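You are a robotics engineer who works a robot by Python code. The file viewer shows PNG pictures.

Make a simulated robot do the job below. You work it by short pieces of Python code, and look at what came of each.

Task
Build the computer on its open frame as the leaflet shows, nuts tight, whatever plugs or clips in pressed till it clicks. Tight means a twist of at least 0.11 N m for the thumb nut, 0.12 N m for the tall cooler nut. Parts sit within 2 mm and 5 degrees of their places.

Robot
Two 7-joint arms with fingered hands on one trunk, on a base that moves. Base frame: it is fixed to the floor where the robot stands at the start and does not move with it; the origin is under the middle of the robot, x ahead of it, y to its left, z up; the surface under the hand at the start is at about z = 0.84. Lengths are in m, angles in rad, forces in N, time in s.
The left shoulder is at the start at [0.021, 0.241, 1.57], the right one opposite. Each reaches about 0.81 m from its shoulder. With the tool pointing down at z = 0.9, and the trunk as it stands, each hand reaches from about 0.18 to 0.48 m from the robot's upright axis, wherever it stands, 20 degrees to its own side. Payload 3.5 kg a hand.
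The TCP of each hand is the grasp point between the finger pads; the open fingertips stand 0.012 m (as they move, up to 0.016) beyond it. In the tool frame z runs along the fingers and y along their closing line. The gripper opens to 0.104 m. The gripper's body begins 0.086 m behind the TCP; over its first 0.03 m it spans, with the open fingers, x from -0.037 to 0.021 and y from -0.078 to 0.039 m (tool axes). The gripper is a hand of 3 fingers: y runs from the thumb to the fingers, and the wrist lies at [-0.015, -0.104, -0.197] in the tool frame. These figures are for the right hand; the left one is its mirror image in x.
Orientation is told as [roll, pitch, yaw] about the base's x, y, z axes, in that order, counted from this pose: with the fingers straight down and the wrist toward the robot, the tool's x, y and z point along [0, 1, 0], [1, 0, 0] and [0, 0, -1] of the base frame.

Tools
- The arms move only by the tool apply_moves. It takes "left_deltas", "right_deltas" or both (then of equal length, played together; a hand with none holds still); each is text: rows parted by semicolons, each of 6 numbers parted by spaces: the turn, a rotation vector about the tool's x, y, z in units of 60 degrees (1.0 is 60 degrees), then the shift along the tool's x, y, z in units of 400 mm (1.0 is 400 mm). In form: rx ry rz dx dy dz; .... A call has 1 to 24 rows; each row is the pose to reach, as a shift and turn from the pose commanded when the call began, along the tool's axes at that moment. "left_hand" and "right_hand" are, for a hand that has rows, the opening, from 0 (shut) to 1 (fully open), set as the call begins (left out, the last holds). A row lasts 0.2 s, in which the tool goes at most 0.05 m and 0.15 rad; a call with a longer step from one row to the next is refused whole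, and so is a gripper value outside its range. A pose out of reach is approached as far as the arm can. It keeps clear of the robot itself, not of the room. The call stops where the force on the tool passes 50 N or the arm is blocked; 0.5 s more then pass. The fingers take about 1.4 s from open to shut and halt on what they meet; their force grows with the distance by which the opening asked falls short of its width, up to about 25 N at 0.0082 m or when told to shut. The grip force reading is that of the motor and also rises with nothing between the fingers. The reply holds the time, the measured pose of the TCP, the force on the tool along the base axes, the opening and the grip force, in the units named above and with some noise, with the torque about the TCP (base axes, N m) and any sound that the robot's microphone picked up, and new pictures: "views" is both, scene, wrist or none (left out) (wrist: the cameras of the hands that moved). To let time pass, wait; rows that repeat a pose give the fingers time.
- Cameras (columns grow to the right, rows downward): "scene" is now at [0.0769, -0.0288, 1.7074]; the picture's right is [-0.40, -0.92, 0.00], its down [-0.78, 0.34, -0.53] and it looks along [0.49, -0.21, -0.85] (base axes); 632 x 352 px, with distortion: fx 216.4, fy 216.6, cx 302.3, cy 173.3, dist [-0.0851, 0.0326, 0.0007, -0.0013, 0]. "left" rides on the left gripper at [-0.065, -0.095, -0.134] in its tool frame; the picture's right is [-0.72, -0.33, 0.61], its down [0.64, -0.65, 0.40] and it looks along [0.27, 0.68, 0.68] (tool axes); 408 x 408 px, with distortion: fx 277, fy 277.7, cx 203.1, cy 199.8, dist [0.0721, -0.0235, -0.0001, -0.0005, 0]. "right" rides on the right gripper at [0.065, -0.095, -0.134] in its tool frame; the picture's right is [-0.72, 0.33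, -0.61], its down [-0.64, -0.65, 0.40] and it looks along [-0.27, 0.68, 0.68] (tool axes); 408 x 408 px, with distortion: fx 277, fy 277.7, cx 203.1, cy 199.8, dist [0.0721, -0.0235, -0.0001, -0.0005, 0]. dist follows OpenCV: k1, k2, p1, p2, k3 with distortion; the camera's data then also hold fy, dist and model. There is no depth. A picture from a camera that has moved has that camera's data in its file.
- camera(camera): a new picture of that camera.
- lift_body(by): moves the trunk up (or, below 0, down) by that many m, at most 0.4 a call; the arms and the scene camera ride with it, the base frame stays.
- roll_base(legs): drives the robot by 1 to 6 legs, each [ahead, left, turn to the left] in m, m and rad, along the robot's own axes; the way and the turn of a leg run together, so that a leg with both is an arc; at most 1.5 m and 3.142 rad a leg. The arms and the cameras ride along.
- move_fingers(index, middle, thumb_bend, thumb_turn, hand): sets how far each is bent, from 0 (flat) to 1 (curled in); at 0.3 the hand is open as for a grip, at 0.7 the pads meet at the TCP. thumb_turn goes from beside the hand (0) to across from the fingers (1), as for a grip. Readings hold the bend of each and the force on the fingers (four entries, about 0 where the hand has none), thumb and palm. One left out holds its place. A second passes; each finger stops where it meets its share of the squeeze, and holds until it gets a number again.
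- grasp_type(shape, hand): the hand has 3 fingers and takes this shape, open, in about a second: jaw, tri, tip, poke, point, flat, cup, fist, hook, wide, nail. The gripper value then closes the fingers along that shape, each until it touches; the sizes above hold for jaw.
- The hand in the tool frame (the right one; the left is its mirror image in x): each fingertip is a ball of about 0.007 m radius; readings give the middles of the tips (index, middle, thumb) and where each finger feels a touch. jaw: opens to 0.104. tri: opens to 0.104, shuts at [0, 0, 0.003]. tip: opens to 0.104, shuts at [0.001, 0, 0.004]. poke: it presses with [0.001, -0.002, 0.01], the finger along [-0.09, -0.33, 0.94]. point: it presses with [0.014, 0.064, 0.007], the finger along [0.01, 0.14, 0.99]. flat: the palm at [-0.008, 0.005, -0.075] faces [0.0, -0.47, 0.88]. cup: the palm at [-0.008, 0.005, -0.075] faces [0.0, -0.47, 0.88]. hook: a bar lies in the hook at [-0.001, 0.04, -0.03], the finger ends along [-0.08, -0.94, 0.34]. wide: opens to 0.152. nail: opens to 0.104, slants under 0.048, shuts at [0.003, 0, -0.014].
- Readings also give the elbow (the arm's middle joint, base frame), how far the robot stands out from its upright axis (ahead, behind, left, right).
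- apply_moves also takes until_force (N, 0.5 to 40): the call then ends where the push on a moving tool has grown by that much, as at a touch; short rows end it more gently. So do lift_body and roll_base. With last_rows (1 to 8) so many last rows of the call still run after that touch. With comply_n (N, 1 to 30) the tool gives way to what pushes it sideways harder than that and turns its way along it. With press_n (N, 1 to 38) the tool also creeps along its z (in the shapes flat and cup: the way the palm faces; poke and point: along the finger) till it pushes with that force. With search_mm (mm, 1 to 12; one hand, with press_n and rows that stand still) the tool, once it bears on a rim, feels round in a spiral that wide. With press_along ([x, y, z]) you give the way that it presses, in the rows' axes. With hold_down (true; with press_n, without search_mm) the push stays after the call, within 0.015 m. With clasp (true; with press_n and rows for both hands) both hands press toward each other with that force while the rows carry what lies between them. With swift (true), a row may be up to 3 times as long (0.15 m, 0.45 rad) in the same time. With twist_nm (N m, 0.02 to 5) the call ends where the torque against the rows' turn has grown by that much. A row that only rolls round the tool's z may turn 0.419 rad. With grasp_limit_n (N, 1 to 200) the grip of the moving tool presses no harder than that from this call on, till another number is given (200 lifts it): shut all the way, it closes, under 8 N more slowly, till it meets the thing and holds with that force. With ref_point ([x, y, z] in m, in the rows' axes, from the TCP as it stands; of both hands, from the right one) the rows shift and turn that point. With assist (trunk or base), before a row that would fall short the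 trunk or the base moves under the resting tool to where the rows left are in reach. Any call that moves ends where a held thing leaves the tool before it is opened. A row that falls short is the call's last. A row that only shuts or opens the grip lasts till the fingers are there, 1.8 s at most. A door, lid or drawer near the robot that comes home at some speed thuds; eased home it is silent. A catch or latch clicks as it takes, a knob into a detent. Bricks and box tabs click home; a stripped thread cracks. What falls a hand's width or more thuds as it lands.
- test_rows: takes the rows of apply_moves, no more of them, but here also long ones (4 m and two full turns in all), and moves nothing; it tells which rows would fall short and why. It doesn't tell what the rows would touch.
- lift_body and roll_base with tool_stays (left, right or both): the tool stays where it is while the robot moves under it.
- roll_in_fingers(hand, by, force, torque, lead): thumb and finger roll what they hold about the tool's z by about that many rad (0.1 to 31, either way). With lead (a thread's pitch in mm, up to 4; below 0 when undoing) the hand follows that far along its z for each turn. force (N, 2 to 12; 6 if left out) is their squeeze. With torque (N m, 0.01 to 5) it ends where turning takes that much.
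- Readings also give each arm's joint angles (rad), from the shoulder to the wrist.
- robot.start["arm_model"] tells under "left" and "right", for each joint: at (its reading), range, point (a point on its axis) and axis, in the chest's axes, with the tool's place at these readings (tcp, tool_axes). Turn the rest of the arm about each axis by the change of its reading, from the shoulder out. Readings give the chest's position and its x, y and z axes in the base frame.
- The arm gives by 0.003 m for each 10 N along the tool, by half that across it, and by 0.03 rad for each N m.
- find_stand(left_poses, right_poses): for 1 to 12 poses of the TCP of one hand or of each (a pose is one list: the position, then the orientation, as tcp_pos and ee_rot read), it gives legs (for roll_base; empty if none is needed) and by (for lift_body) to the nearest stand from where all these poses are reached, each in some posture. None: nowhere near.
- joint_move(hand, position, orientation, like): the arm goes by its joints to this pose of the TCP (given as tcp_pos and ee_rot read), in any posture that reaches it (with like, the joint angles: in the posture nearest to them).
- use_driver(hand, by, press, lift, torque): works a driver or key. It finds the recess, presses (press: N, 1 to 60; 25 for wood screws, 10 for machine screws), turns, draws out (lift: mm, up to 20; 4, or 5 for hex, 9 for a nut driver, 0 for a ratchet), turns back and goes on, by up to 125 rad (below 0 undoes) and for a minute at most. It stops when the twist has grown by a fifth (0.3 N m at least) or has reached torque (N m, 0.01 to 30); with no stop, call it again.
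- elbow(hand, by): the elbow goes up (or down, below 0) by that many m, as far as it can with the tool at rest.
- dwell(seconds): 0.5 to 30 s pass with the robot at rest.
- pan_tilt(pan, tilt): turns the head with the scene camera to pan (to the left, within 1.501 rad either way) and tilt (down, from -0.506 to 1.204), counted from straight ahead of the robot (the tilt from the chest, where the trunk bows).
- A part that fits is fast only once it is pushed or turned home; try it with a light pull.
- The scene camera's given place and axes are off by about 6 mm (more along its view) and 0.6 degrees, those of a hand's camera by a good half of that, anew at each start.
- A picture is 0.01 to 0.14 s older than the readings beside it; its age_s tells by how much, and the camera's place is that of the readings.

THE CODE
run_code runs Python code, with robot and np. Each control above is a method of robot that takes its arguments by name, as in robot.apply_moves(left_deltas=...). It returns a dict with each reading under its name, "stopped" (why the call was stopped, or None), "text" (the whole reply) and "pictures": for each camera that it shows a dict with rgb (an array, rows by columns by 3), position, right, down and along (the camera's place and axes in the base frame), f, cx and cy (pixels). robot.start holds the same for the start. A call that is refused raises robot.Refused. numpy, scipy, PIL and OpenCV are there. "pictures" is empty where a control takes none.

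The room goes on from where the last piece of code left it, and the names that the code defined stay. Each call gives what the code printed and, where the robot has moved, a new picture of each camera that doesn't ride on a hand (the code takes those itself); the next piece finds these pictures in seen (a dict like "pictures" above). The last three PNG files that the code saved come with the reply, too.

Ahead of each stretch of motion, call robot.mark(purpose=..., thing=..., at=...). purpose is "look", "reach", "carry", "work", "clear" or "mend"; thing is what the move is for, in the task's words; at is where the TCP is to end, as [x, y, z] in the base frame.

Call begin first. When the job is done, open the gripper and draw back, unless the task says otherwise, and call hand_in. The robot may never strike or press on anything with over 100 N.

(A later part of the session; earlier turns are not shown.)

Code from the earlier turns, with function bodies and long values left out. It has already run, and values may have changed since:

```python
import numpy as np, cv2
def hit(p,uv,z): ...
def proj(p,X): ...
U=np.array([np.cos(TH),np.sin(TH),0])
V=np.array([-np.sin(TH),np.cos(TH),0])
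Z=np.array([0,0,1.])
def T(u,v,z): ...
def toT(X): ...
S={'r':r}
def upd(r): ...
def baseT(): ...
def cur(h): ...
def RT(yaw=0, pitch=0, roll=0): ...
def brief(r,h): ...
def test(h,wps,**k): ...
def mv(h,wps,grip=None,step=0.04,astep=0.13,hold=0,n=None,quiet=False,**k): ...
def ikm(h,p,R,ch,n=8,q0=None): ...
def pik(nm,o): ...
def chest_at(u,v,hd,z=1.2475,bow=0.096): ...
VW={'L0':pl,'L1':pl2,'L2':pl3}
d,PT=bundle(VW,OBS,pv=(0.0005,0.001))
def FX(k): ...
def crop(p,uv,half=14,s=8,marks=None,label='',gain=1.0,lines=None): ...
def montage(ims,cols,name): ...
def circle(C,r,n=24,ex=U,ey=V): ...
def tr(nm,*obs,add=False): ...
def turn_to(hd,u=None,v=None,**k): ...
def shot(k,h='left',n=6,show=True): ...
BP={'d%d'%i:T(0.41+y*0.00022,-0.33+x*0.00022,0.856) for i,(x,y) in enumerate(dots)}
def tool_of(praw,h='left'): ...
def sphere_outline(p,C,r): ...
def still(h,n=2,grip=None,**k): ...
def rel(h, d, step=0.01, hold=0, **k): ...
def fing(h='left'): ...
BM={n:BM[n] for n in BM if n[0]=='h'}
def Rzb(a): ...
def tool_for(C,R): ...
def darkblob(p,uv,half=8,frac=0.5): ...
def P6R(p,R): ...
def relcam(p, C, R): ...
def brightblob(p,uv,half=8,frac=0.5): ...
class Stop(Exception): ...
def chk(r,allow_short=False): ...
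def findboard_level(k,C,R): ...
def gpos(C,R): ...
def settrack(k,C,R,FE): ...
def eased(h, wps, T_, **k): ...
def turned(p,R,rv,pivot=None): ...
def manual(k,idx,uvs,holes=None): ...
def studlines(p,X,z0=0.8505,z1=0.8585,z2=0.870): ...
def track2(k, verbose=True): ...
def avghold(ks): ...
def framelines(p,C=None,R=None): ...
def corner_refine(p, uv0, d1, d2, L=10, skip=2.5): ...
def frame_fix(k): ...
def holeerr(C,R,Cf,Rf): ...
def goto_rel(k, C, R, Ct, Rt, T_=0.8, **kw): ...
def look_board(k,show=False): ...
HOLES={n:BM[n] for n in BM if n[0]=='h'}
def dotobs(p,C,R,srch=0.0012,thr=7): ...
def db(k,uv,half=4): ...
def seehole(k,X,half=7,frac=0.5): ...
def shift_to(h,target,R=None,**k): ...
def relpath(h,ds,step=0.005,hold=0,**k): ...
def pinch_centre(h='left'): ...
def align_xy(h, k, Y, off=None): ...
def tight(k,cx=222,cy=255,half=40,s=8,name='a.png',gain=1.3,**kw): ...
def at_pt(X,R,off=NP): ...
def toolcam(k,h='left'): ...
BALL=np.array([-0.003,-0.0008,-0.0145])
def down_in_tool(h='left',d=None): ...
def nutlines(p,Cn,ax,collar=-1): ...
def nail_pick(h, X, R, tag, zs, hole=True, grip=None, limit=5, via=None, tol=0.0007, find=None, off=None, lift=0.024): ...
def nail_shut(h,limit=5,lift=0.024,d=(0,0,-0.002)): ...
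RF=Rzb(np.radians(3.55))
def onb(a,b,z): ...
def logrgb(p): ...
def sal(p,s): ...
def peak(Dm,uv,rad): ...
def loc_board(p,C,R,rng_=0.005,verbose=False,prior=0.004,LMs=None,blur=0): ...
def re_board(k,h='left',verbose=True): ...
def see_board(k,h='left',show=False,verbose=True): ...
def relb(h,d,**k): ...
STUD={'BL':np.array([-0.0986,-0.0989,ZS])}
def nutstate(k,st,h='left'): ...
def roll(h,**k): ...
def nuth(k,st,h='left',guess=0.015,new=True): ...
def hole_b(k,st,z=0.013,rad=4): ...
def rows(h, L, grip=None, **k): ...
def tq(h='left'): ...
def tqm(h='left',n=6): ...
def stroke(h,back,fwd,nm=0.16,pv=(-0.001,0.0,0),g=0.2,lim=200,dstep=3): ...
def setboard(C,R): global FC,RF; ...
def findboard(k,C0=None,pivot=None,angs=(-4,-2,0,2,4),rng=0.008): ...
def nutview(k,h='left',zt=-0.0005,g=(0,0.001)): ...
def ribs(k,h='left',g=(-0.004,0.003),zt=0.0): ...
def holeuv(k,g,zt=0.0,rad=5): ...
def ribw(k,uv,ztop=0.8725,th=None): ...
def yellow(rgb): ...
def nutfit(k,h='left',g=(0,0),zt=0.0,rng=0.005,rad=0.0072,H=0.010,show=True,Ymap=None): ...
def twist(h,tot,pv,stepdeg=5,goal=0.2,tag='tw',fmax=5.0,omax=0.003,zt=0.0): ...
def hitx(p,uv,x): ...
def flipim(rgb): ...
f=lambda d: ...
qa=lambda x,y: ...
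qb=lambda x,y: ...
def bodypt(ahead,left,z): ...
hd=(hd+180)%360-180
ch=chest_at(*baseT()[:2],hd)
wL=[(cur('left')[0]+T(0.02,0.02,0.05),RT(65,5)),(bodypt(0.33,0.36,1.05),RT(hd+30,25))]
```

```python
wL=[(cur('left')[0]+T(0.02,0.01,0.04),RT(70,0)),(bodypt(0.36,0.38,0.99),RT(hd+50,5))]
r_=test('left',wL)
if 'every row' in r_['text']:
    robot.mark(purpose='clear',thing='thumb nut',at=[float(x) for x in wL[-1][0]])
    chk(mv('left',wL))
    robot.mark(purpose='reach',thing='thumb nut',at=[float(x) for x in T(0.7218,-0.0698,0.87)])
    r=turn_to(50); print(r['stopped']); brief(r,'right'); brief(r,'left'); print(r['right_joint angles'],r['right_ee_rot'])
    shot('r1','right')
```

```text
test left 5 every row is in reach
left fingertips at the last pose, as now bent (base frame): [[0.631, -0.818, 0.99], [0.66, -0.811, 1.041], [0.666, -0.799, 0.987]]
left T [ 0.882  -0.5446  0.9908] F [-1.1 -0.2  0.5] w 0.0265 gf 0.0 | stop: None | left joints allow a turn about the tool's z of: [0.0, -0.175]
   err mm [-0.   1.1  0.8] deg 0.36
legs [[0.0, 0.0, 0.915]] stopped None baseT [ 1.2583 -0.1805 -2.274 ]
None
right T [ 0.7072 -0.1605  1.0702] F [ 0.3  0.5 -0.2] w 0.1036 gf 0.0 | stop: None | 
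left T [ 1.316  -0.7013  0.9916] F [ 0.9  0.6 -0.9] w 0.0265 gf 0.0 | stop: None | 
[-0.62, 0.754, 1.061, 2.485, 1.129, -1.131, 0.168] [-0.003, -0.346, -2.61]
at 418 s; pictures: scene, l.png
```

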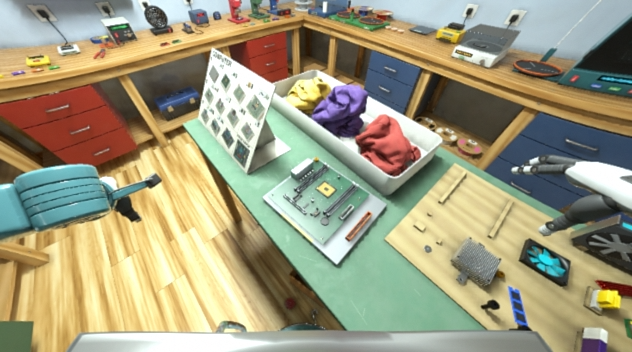

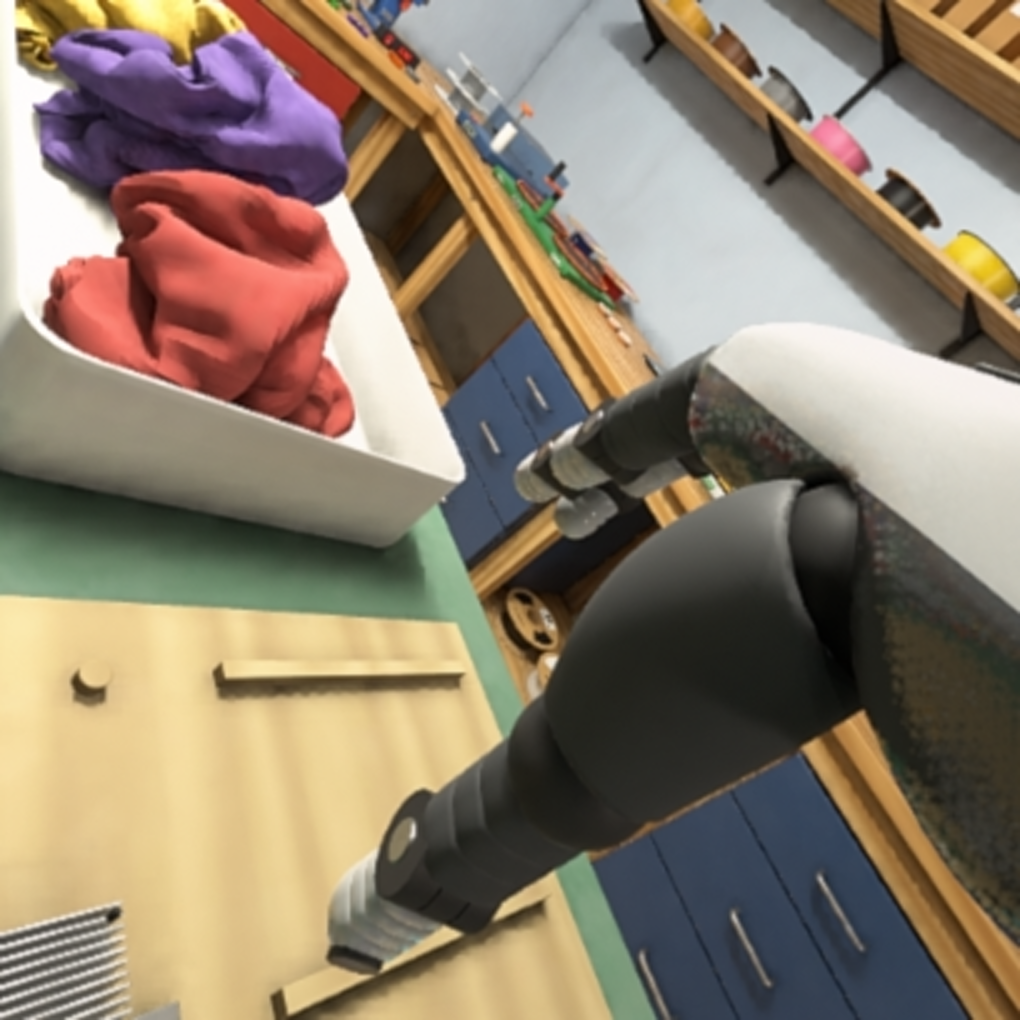

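```python
BALLR=BALL*[-1,1,1]; X2=T(0.7218,-0.0698,0.8585); R2=RT(10)
w=[at_pt(X2+0.09*Z,RT(15,3),BALLR),at_pt(X2+0.028*Z,R2,BALLR)]
r_=test('right',w+[at_pt(X2-0.006*Z,R2,BALLR)])
if 'every row' in r_['text']:
    r=upd(robot.grasp_type(shape='nail',hand='right'))
    chk(mv('right',w,grip=0.27,step=0.03,hold=2)); fing('right')
    c=shot('r2','right'); pc=toolcam('r2','right')
    montage([crop(pc,proj(pc,BALLR+[0,0,0.01]),50,8,gain=1.3,marks=[proj(c,X2)],lines=[sphere_outline(pc,np.array(t),0.007) for t in np.array(S['r']['right_fingertips'])[[0,2]]])],1,'m.png')
```

```text
test right 8 right hand would fall short: row 3 (row 3: joint 4 at its end (1 is at the shoulder); short by 0.031 m and 0.122 rad; another posture of the arm reaches the last pose; with assist the robot looks for a place from which the rows are in reach)
right fingertips at the last pose, as now bent (base frame): [[0.599, -0.299, 0.835], [0.601, -0.282, 0.834], [0.715, -0.312, 0.836]]
at 418 s; pictures: scene
```

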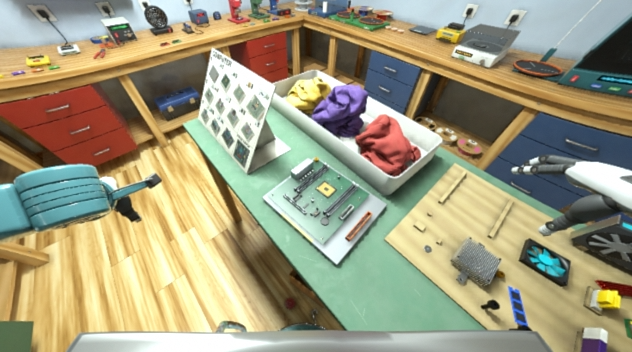

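```python
w=[(T(0.675,-0.115,0.97),RT(35,10)),(T(0.705,-0.075,0.91),RT(15,2)),at_pt(X2+0.028*Z,R2,BALLR)]
r_=test('right',w+[at_pt(X2-0.006*Z,R2,BALLR)],step=0.025)
if 'every row' in r_['text']:
    r=upd(robot.grasp_type(shape='nail',hand='right'))
    chk(mv('right',w,grip=0.27,step=0.025,hold=2)); fing('right')
    c=shot('r2','right'); pc=toolcam('r2','right')
    montage([crop(pc,proj(pc,BALLR+[0,0,0.01]),50,8,gain=1.3,marks=[proj(c,X2)],lines=[sphere_outline(pc,np.array(t),0.007) for t in np.array(S['r']['right_fingertips'])[[0,2]]])],1,'m.png')
```

```text
test right 11 every row is in reach
right fingertips at the last pose, as now bent (base frame): [[0.599, -0.299, 0.835], [0.601, -0.282, 0.834], [0.715, -0.312, 0.836]]
right T [ 0.7197 -0.0647  0.8727] F [ 0.   0.  -0.6] w 0.0285 gf 0.1 | stop: None | right joints allow a turn about the tool's z of: [4.363, -4.189]
   err mm [-0.8  2.3  0.7] deg 0.36
  tips [[0.0015, 0.0218, -0.0143], [-0.0095, -0.0043, -0.0479], [0.0022, -0.0218, -0.0145]] forces [0.0, 0.1, 0.0, 0.0, 0.0, 0.0] torque [-0.01 -0.03  0.06]
at 421 s; pictures: scene, l.png, m.png
```

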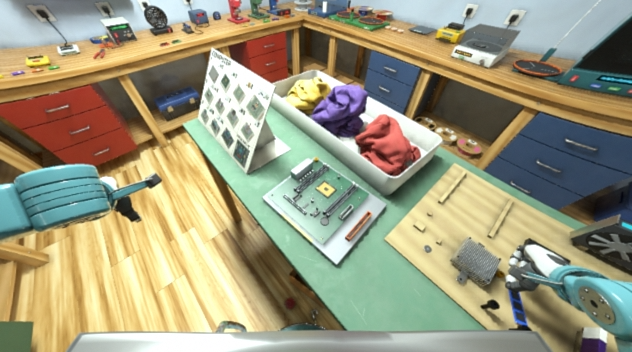

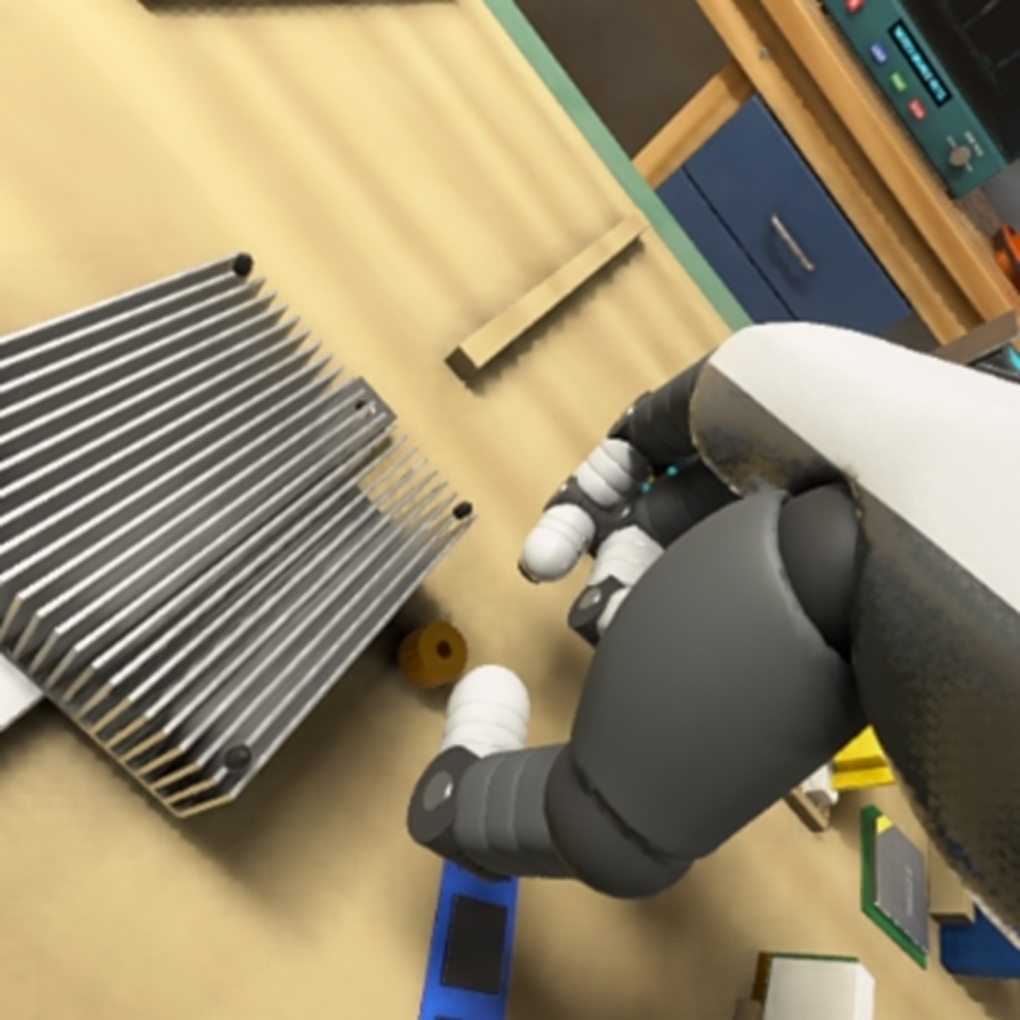

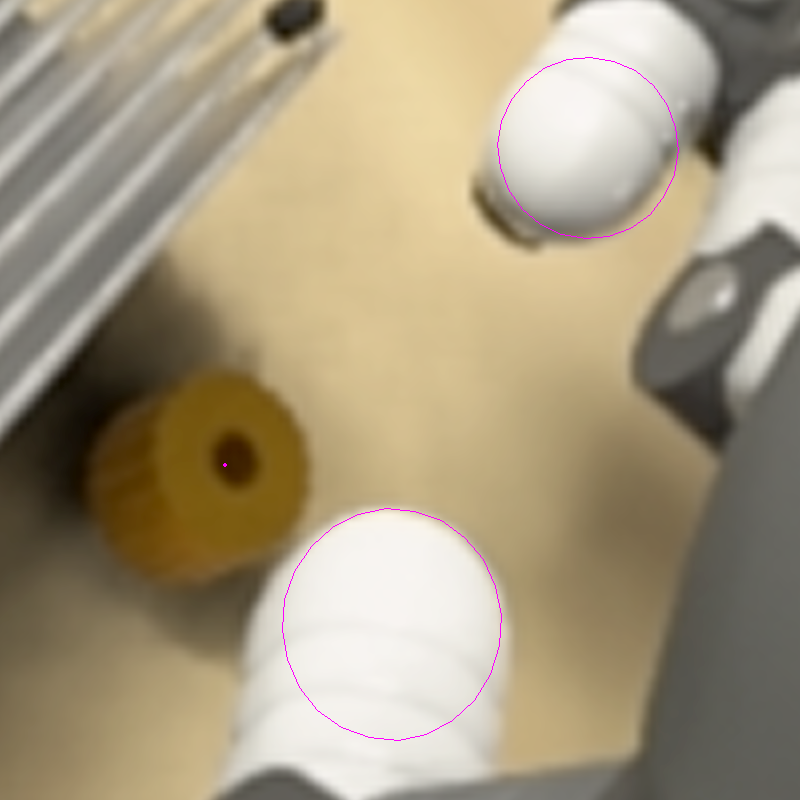

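```python
Y=seehole('r2',X2,4); d_=align_xy('right','r2',Y,BALLR); print(toT(Y),d_*1e3)
p,R=cur('right'); P1=p+T(d_[0],d_[1],0)
r=chk(mv('right',[(P1-0.010*Z,R2),(P1*[1,1,0]+(0.8455+0.0045-0.0068)*Z,R2)],step=0.007,hold=1,until_force=3)); fing('right')
shot('r3','right',show=False); Y=seehole('r3',Y,4); d_=align_xy('right','r3',Y,BALLR); print(toT(Y),d_*1e3)
pc=toolcam('r3','right'); montage([crop(pc,proj(pc,BALLR),50,8,gain=1.3,marks=[proj(FX('r3'),Y)],lines=[sphere_outline(pc,np.array(t),0.007) for t in np.array(S['r']['right_fingertips'])[[0,2]]])],1,'m.png')
```

```text
[ 0.7208 -0.0695  0.8585] [  1.3858  -1.8832 -28.059 ]
right T [ 0.7225 -0.0657  0.8438] F [-0.1 -0.9 -1.5] w 0.0285 gf 0.0 | stop: None | right joints allow a turn about the tool's z of: [4.189, -4.014]
   err mm [1.4 0.9 0.6] deg 0.29
  tips [[0.0015, 0.0218, -0.0143], [-0.0095, -0.0043, -0.0479], [0.0022, -0.0218, -0.0145]] forces [0.0, 0.0, 0.1, 0.0, 0.1, 0.0] torque [0.01 0.01 0.02]
[ 0.7216 -0.0688  0.8585] [-2.3576  0.3263  0.3434]
at 423 s; pictures: scene, m.png
```

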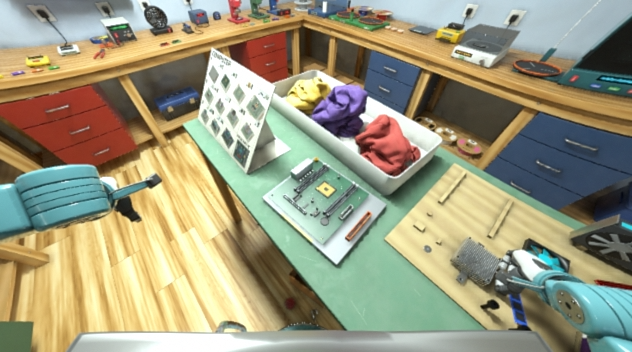

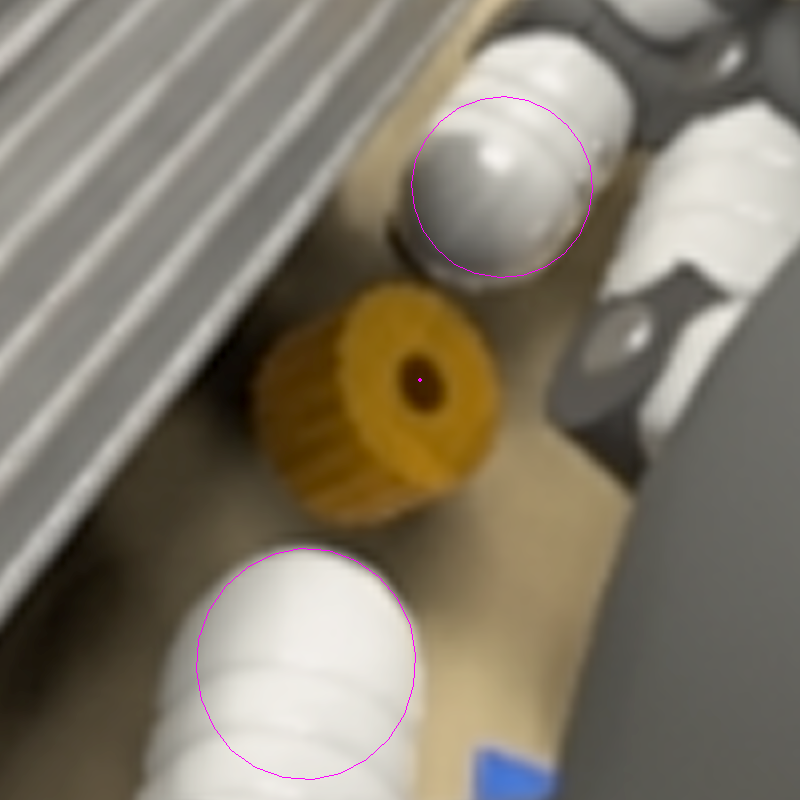

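```python
nail_shut('right',limit=5,d=(-0.0013,0,-0.002))
shot('r4','right',show=False); Hh,I=nutfit('r4','right',g=(0.003,0),zt=-0.0198,Ymap=lambda rgb:np.clip(yellow(rgb)-0.3,0,0.3))
pc=toolcam('r4','right'); print(hit(pc,darkblob(pc,proj(pc,Hh),3),-0.0198)*1e3)
```

```text
right T [ 0.7191 -0.0663  0.8406] F [-0.4  0.9  2.7] w 0.0283 gf 0.1 | stop: None | right joints allow a turn about the tool's z of: [4.189, -4.014]
right T [ 0.7201 -0.0678  0.8393] F [-0.6 -1.1  2.1] w 0.0096 gf 5.3 | stop: None | right joints allow a turn about the tool's z of: [4.189, -4.014]
  tips [[0.003, 0.0107, -0.0132], [-0.0084, -0.0039, -0.054], [0.0013, -0.0143, -0.0157]] forces [6.5, 0.1, 0.0, 0.1, 3.9, 0.0] torque [-0.03  0.01  0.  ]
[[0.0036, 0.0097, -0.0109], None, [0.001, -0.0087, -0.0147]]
right T [ 0.7204 -0.0676  0.8636] F [-0.1  0.2 -0.1] w 0.0094 gf 4.7 | stop: None | right joints allow a turn about the tool's z of: [4.189, -2.443]
  tips [[0.0027, 0.0113, -0.0123], [-0.0093, -0.004, -0.0569], [0.0026, -0.0134, -0.0149]] forces [4.6, 0.1, 0.0, 0.1, 4.4, 0.0] torque [-0.    0.01 -0.02]
[[0.0029, 0.0058, -0.014], None, [0.0021, -0.0077, -0.0149]]
r4 nut in tool [  2.2  -3.  -19.8] score 0.16
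[  2.3306  -2.251  -19.8   ]
at 427 s; pictures: scene, m.png
```

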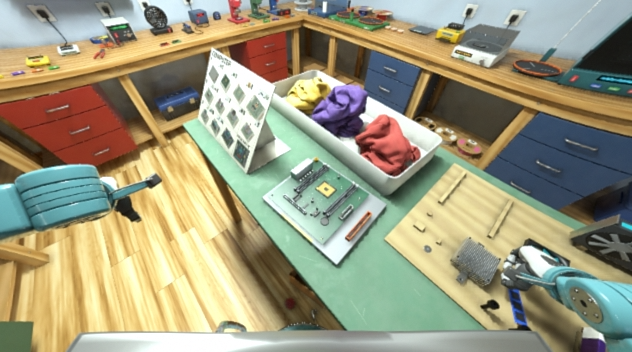

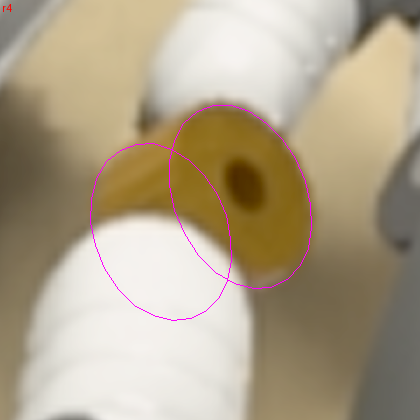

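```python
HnR=np.array([0.0020,-0.0017,-0.019]); NBR=HnR+[0,0,0.013]
for k_ in ('FL','FR','BR'): STUD[k_]=np.array([*STUD[k_][:2],0.0085])
print(HOLES)
Xs=onb(*STUD['FL'])-0.001*Z; RP=RT(80)
p,R=cur('right')
w=[(p*[1,1,0]+0.895*Z,R),(T(0.735,-0.11,0.92),RT(18)),(T(0.80,-0.26,0.925),RT(40)),(T(0.91,-0.44,0.925),RT(62)),at_pt(Xs+0.04*Z+T(-0.005,0.012,0),RP,NBR),at_pt(Xs+0.012*Z,RP,NBR)]
r_=test('right',w+[at_pt(Xs-0.008*Z,RP,NBR)])
if 'every row' in r_['text']:
    robot.mark(purpose='carry',thing='thumb nut',at=[float(x) for x in at_pt(Xs-0.005*Z,RP,NBR)[0]])
    chk(mv('right',w[:-1],step=0.035)); chk(mv('right',w[-1:],step=0.012,hold=1)); fing('right')
    shot('r5','right'); pb,tb,Rtb,o=re_board('r5','right'); print(((tb+Rtb@NBR-STUD['FL'])*1e3).round(1))
    pc=toolcam('r5','right'); montage([crop(pb,proj(pc,NBR),40,10,gain=1.3,marks=[proj(pb,STUD['FL'])])],1,'m.png')
```

```text
{'hBL': array([-0.098, -0.098,  0.   ]), 'hFL': array([ 0.098, -0.098,  0.   ]), 'hFR': array([0.098, 0.098, 0.   ]), 'hBR': array([-0.07 ,  0.098,  0.   ])}
test right 18 every row is in reach
right fingertips at the last pose, as now bent (base frame): [[0.737, -0.935, 0.867], [0.733, -0.916, 0.911], [0.749, -0.913, 0.869]]
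right T [ 1.0021 -0.6127  0.9032] F [-0.9  0.   0.3] w 0.0103 gf 4.7 | stop: None | right joints allow a turn about the tool's z of: [0.873, -1.571]
   err mm [ 0.9 -0.7  0.3] deg 0.19
right T [ 1.0048 -0.6235  0.8764] F [ 0.2 -0.7  0.6] w 0.0103 gf 5.1 | stop: None | right joints allow a turn about the tool's z of: [0.873, -1.396]
   err mm [-1.4  0.5  1.5] deg 0.4
  tips [[0.0032, 0.0115, -0.0137], [-0.0081, -0.0029, -0.0565], [0.0026, -0.0134, -0.0149]] forces [4.8, 0.0, 0.0, 0.0, 4.8, 0.0] torque [0.02 0.01 0.01]
board: shift [5.5 2.7 4.6] turn [-0.02  0.11 -0.1 ] n 7/9 rms 0.34
[-6.6 -2.2  6.8]
at 433 s; pictures: scene, l.png, m.png
```

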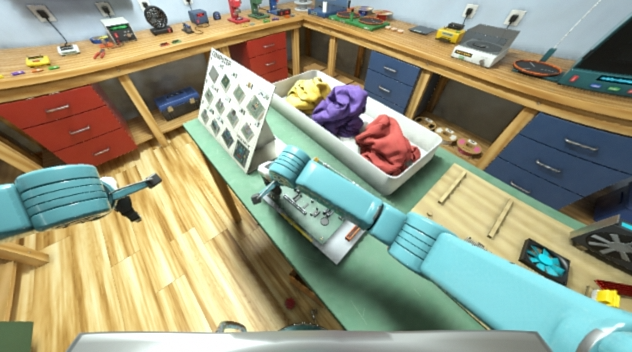

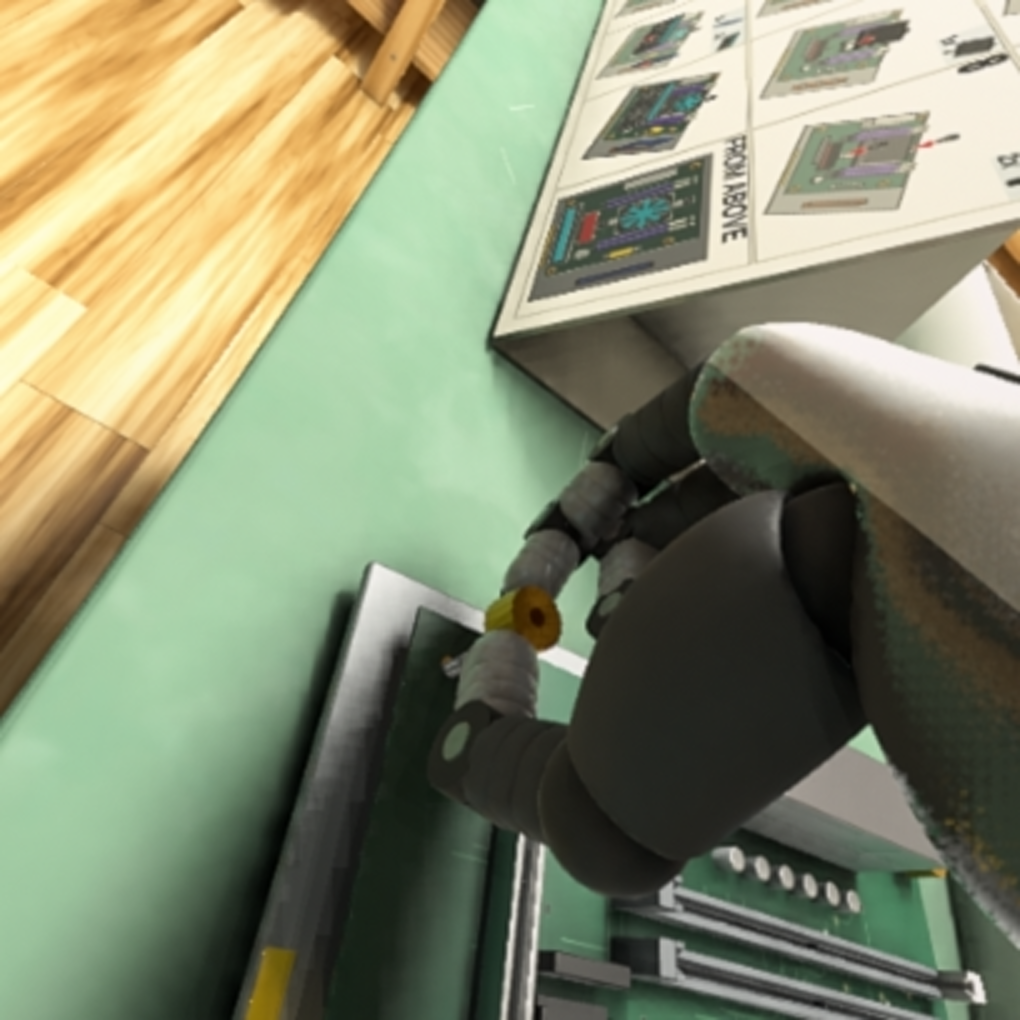

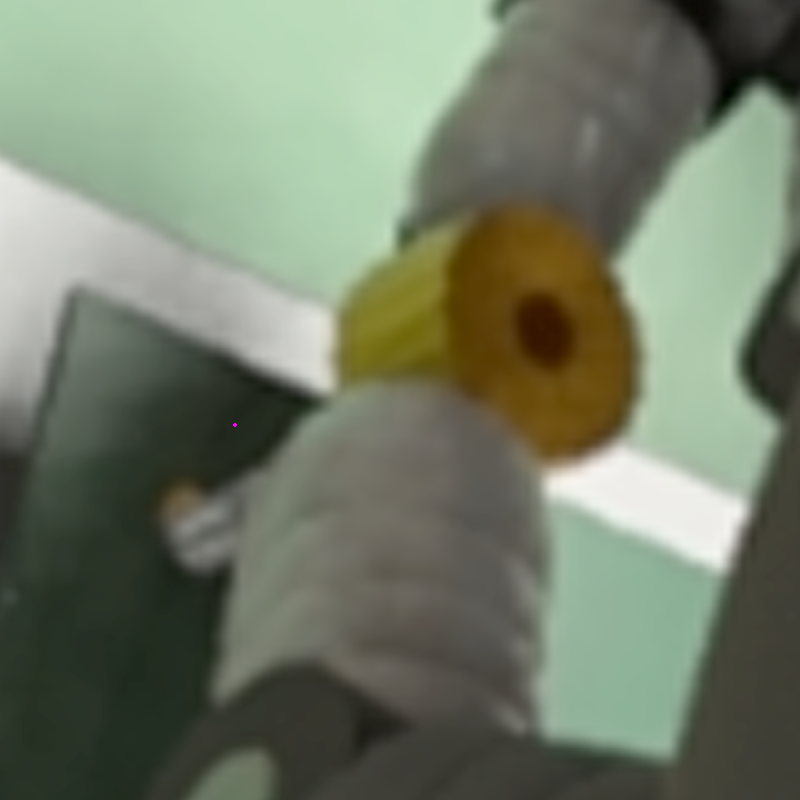

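```python
def uncrop(c0,x,y,half,s): return np.array([c0[0]-half+(x+.5)/s,c0[1]-half+(y+.5)/s])
c=FX('r5'); c0=proj(pc,NBR); pt,Rt=tool_of(VW['r5'],'right'); nb=pt+Rt@NBR
print(BP.keys() if isinstance(BP,dict) else BP, BM if not isinstance(BM,dict) else {k:v for k,v in BM.items()})
for zb in (0.8595,0.8615):
    Ys=hit(c,uncrop(c0,197,533,40,10),zb); Yc=hit(c,uncrop(c0,76,286,40,10),zb)
    print(zb,'foot',toT(Ys),'corner->stud',toT(Yc+RF@np.array([-0.012,0.012,0])),'nut bottom',toT(nb),'expected',toT(Xs))
ims=[]
for zb in (0.8595,0.8615):
    Ys=hit(c,uncrop(c0,197,533,40,10),zb)
    ims.append(crop(c,proj(c,Ys+0.004*Z),20,14,gain=1.8,lines=[proj(c,circle(Ys+z*Z,0.0015,24,U,V)) for z in (0,0.0085)]))
montage(ims,2,'m.png')
```

```text
dict_keys(['d0', 'd1', 'd2', 'd3', 'd4', 'd5', 'd6', 'd7', 'd8', 'd9', 'd10', 'd11', 'd12', 'd13', 'd14', 'd15', 'd16', 'd17', 'd18', 'hBL', 'hFL', 'hFR', 'hBR']) {'hBL': array([-0.098, -0.098,  0.   ]), 'hFL': array([ 0.098, -0.098,  0.   ]), 'hFR': array([0.098, 0.098, 0.   ]), 'hBR': array([-0.07 ,  0.098,  0.   ]), 'd100': array([ 0.0594, -0.0705,  0.    ]), 'd101': array([-0.0448, -0.0361,  0.    ]), 'd102': array([-0.0753, -0.0327,  0.    ]), 'd103': array([-0.0726, -0.027 ,  0.    ]), 'd104': array([-0.0671, -0.0238,  0.    ]), 'd105': array([-0.0636, -0.0172,  0.    ]), 'd109': array([-0.0475, -0.0652,  0.    ])}
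0.8595 foot [ 1.0065 -0.6207  0.8595] corner->stud [ 1.0067 -0.6209  0.8595] nut bottom [ 1.0076 -0.6227  0.8814] expected [ 1.0084 -0.6226  0.8689]
0.8615 foot [ 1.0076 -0.6196  0.8615] corner->stud [ 1.0076 -0.6197  0.8615] nut bottom [ 1.0076 -0.6227  0.8814] expected [ 1.0084 -0.6226  0.8689]
at 433 s; pictures: m.png
```

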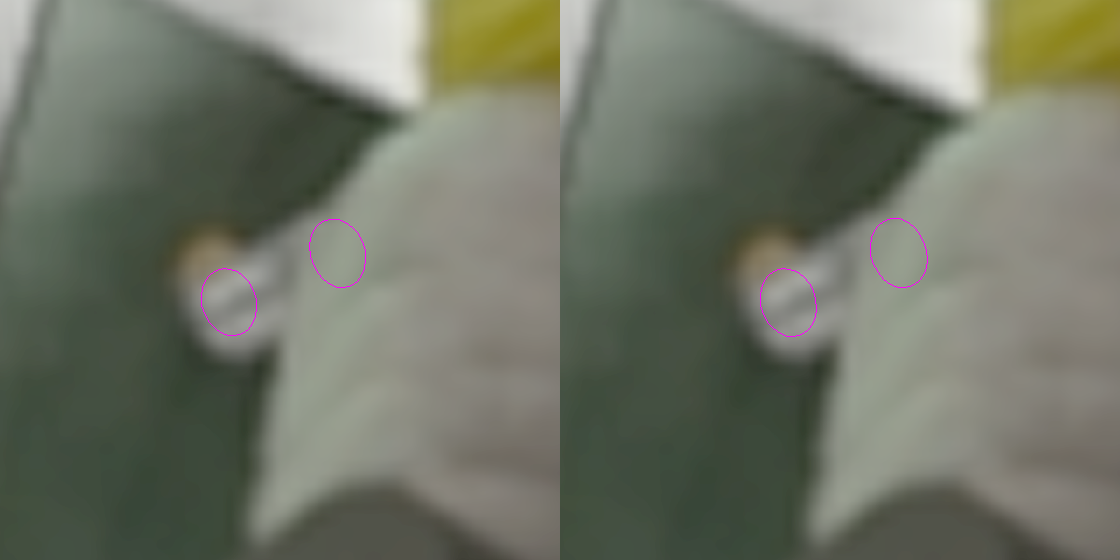

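```python
r=rel('right',(-0.0004,0.0024,-0.007),step=0.004,hold=1)
def studfoot(k,h,Y0,zb=0.8605,half=24):
    shot(k,h,n=8,show=False); c=FX(k); pt,Rt=tool_of(VW[k],h); pc=toolcam(k,h); Hh=hit(pc,darkblob(pc,proj(pc,HnR),4),HnR[2]); nb=pt+Rt@(Hh+[0,0,0.013])
    print(k,'top in tool',(Hh*1e3).round(1),'nut bottom',toT(nb))
    Y=nb*[1,1,0]+zb*Z; Yc=Y+RF@np.array([0.012,-0.012,0])
    return crop(c,proj(c,Y+0.002*Z),half+8,10,gain=1.8,label=k,lines=[proj(c,circle(Y+z*Z,0.002,24,U,V)) for z in (0,0.0085)]+[proj(c,np.array([Yc-RF[:,0]*0.02,Yc,Yc+RF[:,1]*0.02]))])
studfoot('r6','right',None).save('m.png')
```

```text
right T [ 1.0045 -0.6228  0.8676] F [-0.8  0.4  0.4] w 0.0103 gf 5.1 | stop: None | right joints allow a turn about the tool's z of: [0.873, -1.396]
r6 top in tool [  2.2  -1.6 -19. ] nut bottom [ 1.0052 -0.6205  0.8734]
at 434 s; pictures: scene, m.png
```

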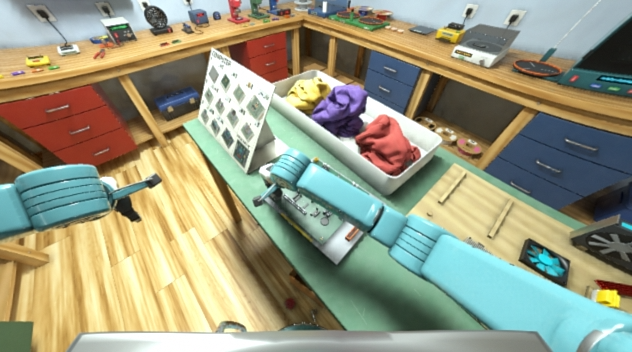

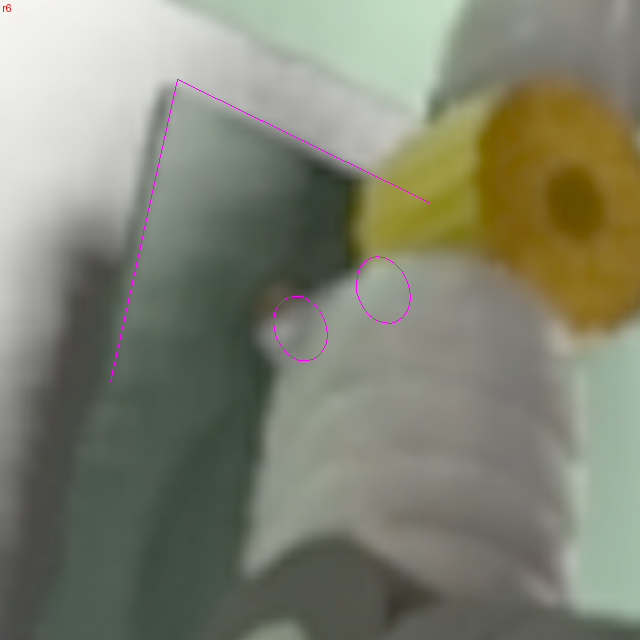

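```python
r=rel('right',(0.0003,0,-0.003),hold=5,press_n=2); fing('right')
studfoot('r7','right',None).save('m.png')
```

```text
right T [ 1.0054 -0.6216  0.8605] F [0.3 1.  0.1] w 0.0103 gf 4.9 | stop: None | right joints allow a turn about the tool's z of: [0.698, -1.222]
  tips [[0.0032, 0.0115, -0.0137], [-0.0081, -0.0029, -0.0565], [0.0026, -0.0134, -0.0149]] forces [4.4, 0.1, 0.0, 0.0, 5.4, 0.0] torque [ 0.   -0.01  0.  ]
r7 top in tool [  1.8  -1.5 -19. ] nut bottom [ 1.008  -0.6202  0.867 ]
at 435 s; pictures: scene, m.png
```

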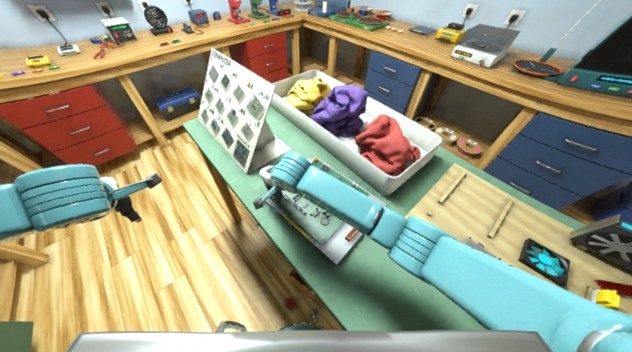

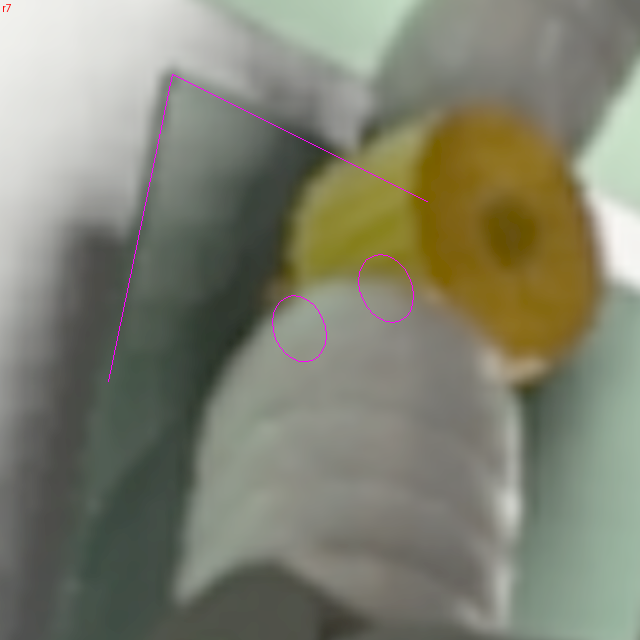

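```python
r=still('right',6,press_n=2); fing('right')
robot.mark(purpose='work',thing='thumb nut',at=[float(x) for x in cur('right')[0]-0.003*Z])
r=roll('right',by=16,lead=0.7,force=7); print(r.get('right_touch'))
shot('r8','right',show=False); Hh,I=nutfit('r8','right',g=(0.003,0),zt=-0.019)
```

```text
right T [ 1.0043 -0.6206  0.8582] F [0.4 3.6 1.7] w 0.0098 gf 4.9 | stop: None | right joints allow a turn about the tool's z of: [0.698, -1.396]
  tips [[0.0032, 0.0115, -0.0137], [-0.0081, -0.0029, -0.0565], [0.0026, -0.0134, -0.0149]] forces [3.8, 0.0, 0.1, 0.0, 7.4, 0.0] torque [-0.08  0.02  0.03]
right T [ 1.0056 -0.6214  0.8551] F [-0.   0.6  0. ] w 0.0169 gf 0.0 | stop: None | fingers rolled: 16.005 / strokes: 27
  tips [[0.0079, 0.0143, -0.0141], [-0.0091, -0.0029, -0.049], [-0.0012, -0.0162, -0.0152]] forces [0.1, 0.1, 0.0, 0.0, 0.9, 0.0] torque [ 0.02 -0.03  0.  ]
  t 490.2
[None, None, [-0.0001, -0.0103, -0.0122]]
r8 nut in tool [  1.6  -2.2 -19. ] score 0.23
at 490 s; pictures: scene, m.png
```

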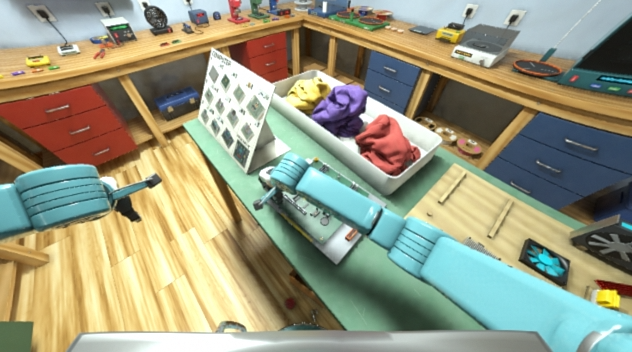

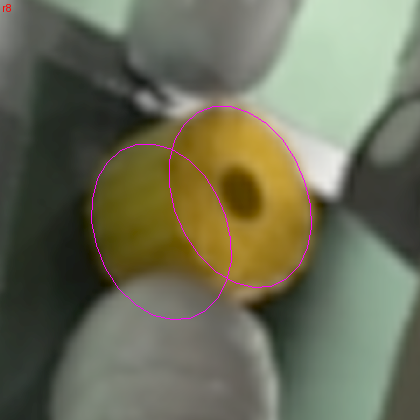

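```python
r=roll('right',by=12,lead=0.2,force=7); print(r.get('right_touch'))
shot('r9','right',show=False); Hh,I=nutfit('r9','right',g=(0.003,0),zt=-0.019)
```

```text
right T [ 1.0052 -0.6215  0.8555] F [-0.5 -0.1 -0.7] w 0.017 gf 0.1 | stop: None | fingers rolled: 11.973 / strokes: 22
  tips [[0.0088, 0.0151, -0.0137], [-0.0096, -0.0045, -0.0481], [-0.0021, -0.0156, -0.0151]] forces [0.1, 0.1, 0.0, 0.0, 0.0, 0.1] torque [ 0.   -0.01 -0.04]
  t 535.9
None
r9 nut in tool [  2.6  -3.2 -19. ] score 0.25
at 536 s; pictures: scene, m.png
```

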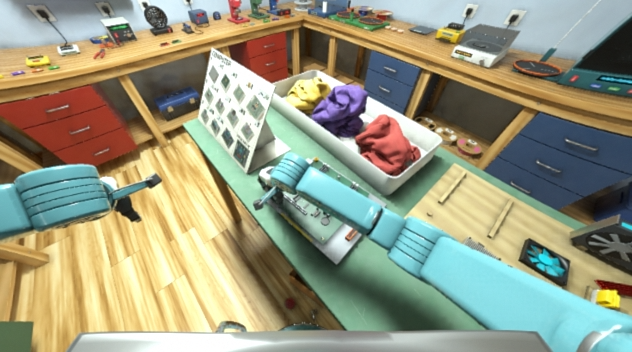

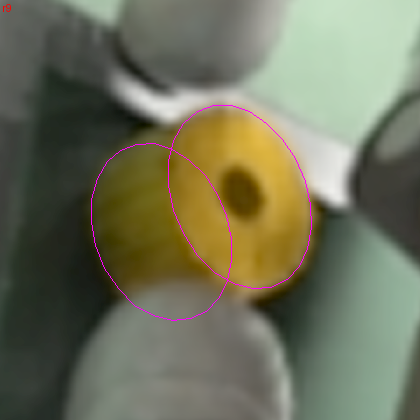

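```python
ims=[]
for k in ('r7','r8','r9'):
    c=FX(k); pc=toolcam(k,'right'); uv=darkblob(pc,proj(pc,np.array([0.002,-0.002,-0.019])),5)
    Y=T(1.0075,-0.6202,0.8605); Yc=Y+RF@np.array([0.012,-0.012,0])
    ims.append(crop(c,proj(c,Yc)*0.5+uv*0.5,28,8,gain=2.0,label=k,marks=[uv]+[proj(c,Y+z*Z) for z in (0.011,0.013,0.015,0.017)],lines=[proj(c,np.array([Yc-RF[:,0]*0.02,Yc,Yc+RF[:,1]*0.02]))]))
montage(ims,3,'m.png')
```

```text
at 536 s; pictures: m.png
```

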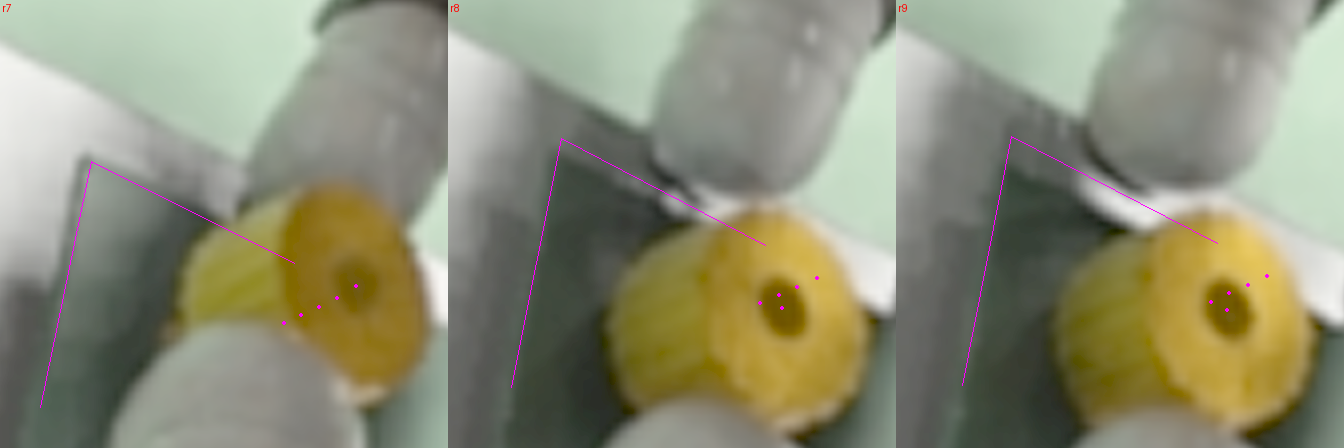

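```python
r=rows('right',[(0,0,1,-0.0007,-0.001,0),(0,0,2,-0.0007,-0.001,0),(0,0,2,-0.0007,-0.001,0)],grip=0.2,ref_point=[0.002,-0.002,0]); fing('right')
shot('r10','right',show=False); Hh,I=nutfit('r10','right',g=(0.003,0),zt=-0.018)
```

```text
right T [ 1.0025 -0.6195  0.8552] F [-0.3 -0.1  0. ] w 0.0205 gf 0.0 | stop: None | right joints allow a turn about the tool's z of: [0.873, -1.396]
  tips [[0.0038, 0.0166, -0.0139], [-0.0095, -0.0039, -0.0466], [0.001, -0.0189, -0.0148]] forces [0.1, 0.1, 0.0, 0.1, 0.1, 0.1] torque [0.02 0.04 0.01]
r10 nut in tool [  4.2  -1.  -18. ] score 0.26
at 537 s; pictures: scene, m.png
```

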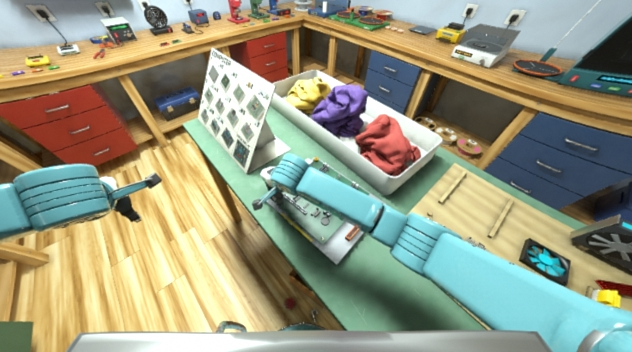

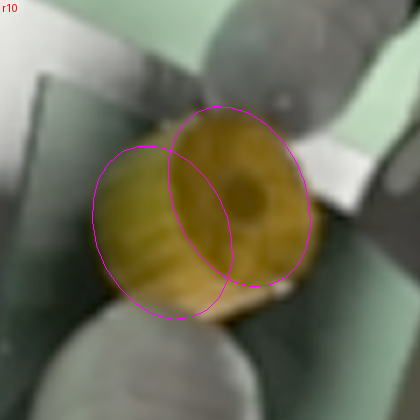

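```python
r=rows('right',[(0,0,0.5,0.0012,0,0),(0,0,1,0.0012,0,0)],ref_point=[0.002,-0.002,0]); fing('right')
shot('r11','right',show=False); Hh,I=nutfit('r11','right',g=(0.003,0),zt=-0.018)
if abs(Hh[0]-0.0024)<0.0009:
    r=rows('right',[(0,0,0,0,0,0)]*4,grip=0.0,grasp_limit_n=22); fing('right'); print(r.get('right_touch'),tq('right'))
    L=twist('right',25,(0.0024,-0.001,-0.014),goal=0.17,tag='rtw',zt=-0.018)
```

```text
right T [ 1.0044 -0.6212  0.8568] F [0.  0.5 0.8] w 0.0205 gf 0.2 | stop: None | right joints allow a turn about the tool's z of: [0.698, -1.396]
  tips [[0.0038, 0.0166, -0.0139], [-0.0095, -0.0039, -0.0466], [0.001, -0.0189, -0.0148]] forces [0.1, 0.1, 0.0, 0.0, 0.1, 0.0] torque [0.01 0.01 0.  ]
r11 nut in tool [  2.8  -1.8 -18. ] score 0.23
right T [ 1.0045 -0.6208  0.8566] F [-0.2 -0.1  0.1] w 0.0082 gf 22.3 | stop: None | right joints allow a turn about the tool's z of: [0.698, -1.396]
  tips [[0.0023, 0.009, -0.0142], [-0.009, -0.0032, -0.0532], [0.0018, -0.0123, -0.0161]] forces [19.4, 0.1, 0.1, 0.1, 19.5, 0.0] torque [-0.03  0.01  0.03]
[[0.0031, 0.0066, -0.0133], None, [0.002, -0.0082, -0.0163]] [-0.028 -0.006 -0.03 ]
rtw0 nut in tool [  1.6  -1.2 -18. ] score 0.20
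rtw1 nut in tool [  1.6  -1.8 -18. ] score 0.24
   deg 5 tq -0.026 F [-1.3 -1.   0.2] [19.6, 0.0, 0.1, 0.0, 21.6, 0.0] [  2.3   9.  -14.2] [  0.8 -12.5 -15. ] off -0.1 [ 1.0047 -0.6208  0.8571]
rtw2 nut in tool [  1.6  -1.8 -18. ] score 0.24
   deg 10 tq -0.058 F [-0.9 -0.4 -0.2] [19.7, 0.0, 0.0, 0.1, 21.6, 0.1] [  2.3   9.  -14.2] [  0.8 -12.5 -15. ] off -0.1 [ 1.0052 -0.62    0.8564]
rtw3 nut in tool [  1.2  -1.2 -18. ] score 0.23
   deg 15 tq -0.103 F [-0.2  1.1 -0.5] [21.1, 0.1, 0.0, 0.0, 20.6, 0.0] [  3.8  10.  -14.3] [  1.  -13.1 -16.1] off 1.2 [ 1.0053 -0.6197  0.8561]
rtw4 nut in tool [  1.2  -1.  -18. ] score 0.24
   deg 20 tq -0.083 F [-1.4  2.  -0.8] [21.9, 0.0, 0.0, 0.1, 20.4, 0.1] [  3.8  10.  -14.3] [  1.  -13.1 -16.1] off 1.2 [ 1.0053 -0.6194  0.856 ]
rtw5 nut in tool [  1.6  -1.2 -18. ] score 0.24
   deg 25 tq -0.103 F [1.9 0.5 0.3] [22.8, 0.0, 0.0, 0.0, 21.4, 0.1] [  3.8  10.  -14.3] [  1.  -13.1 -16.1] off 0.8 [ 1.0058 -0.6202  0.8557]
at 543 s; pictures: scene, m.png
```

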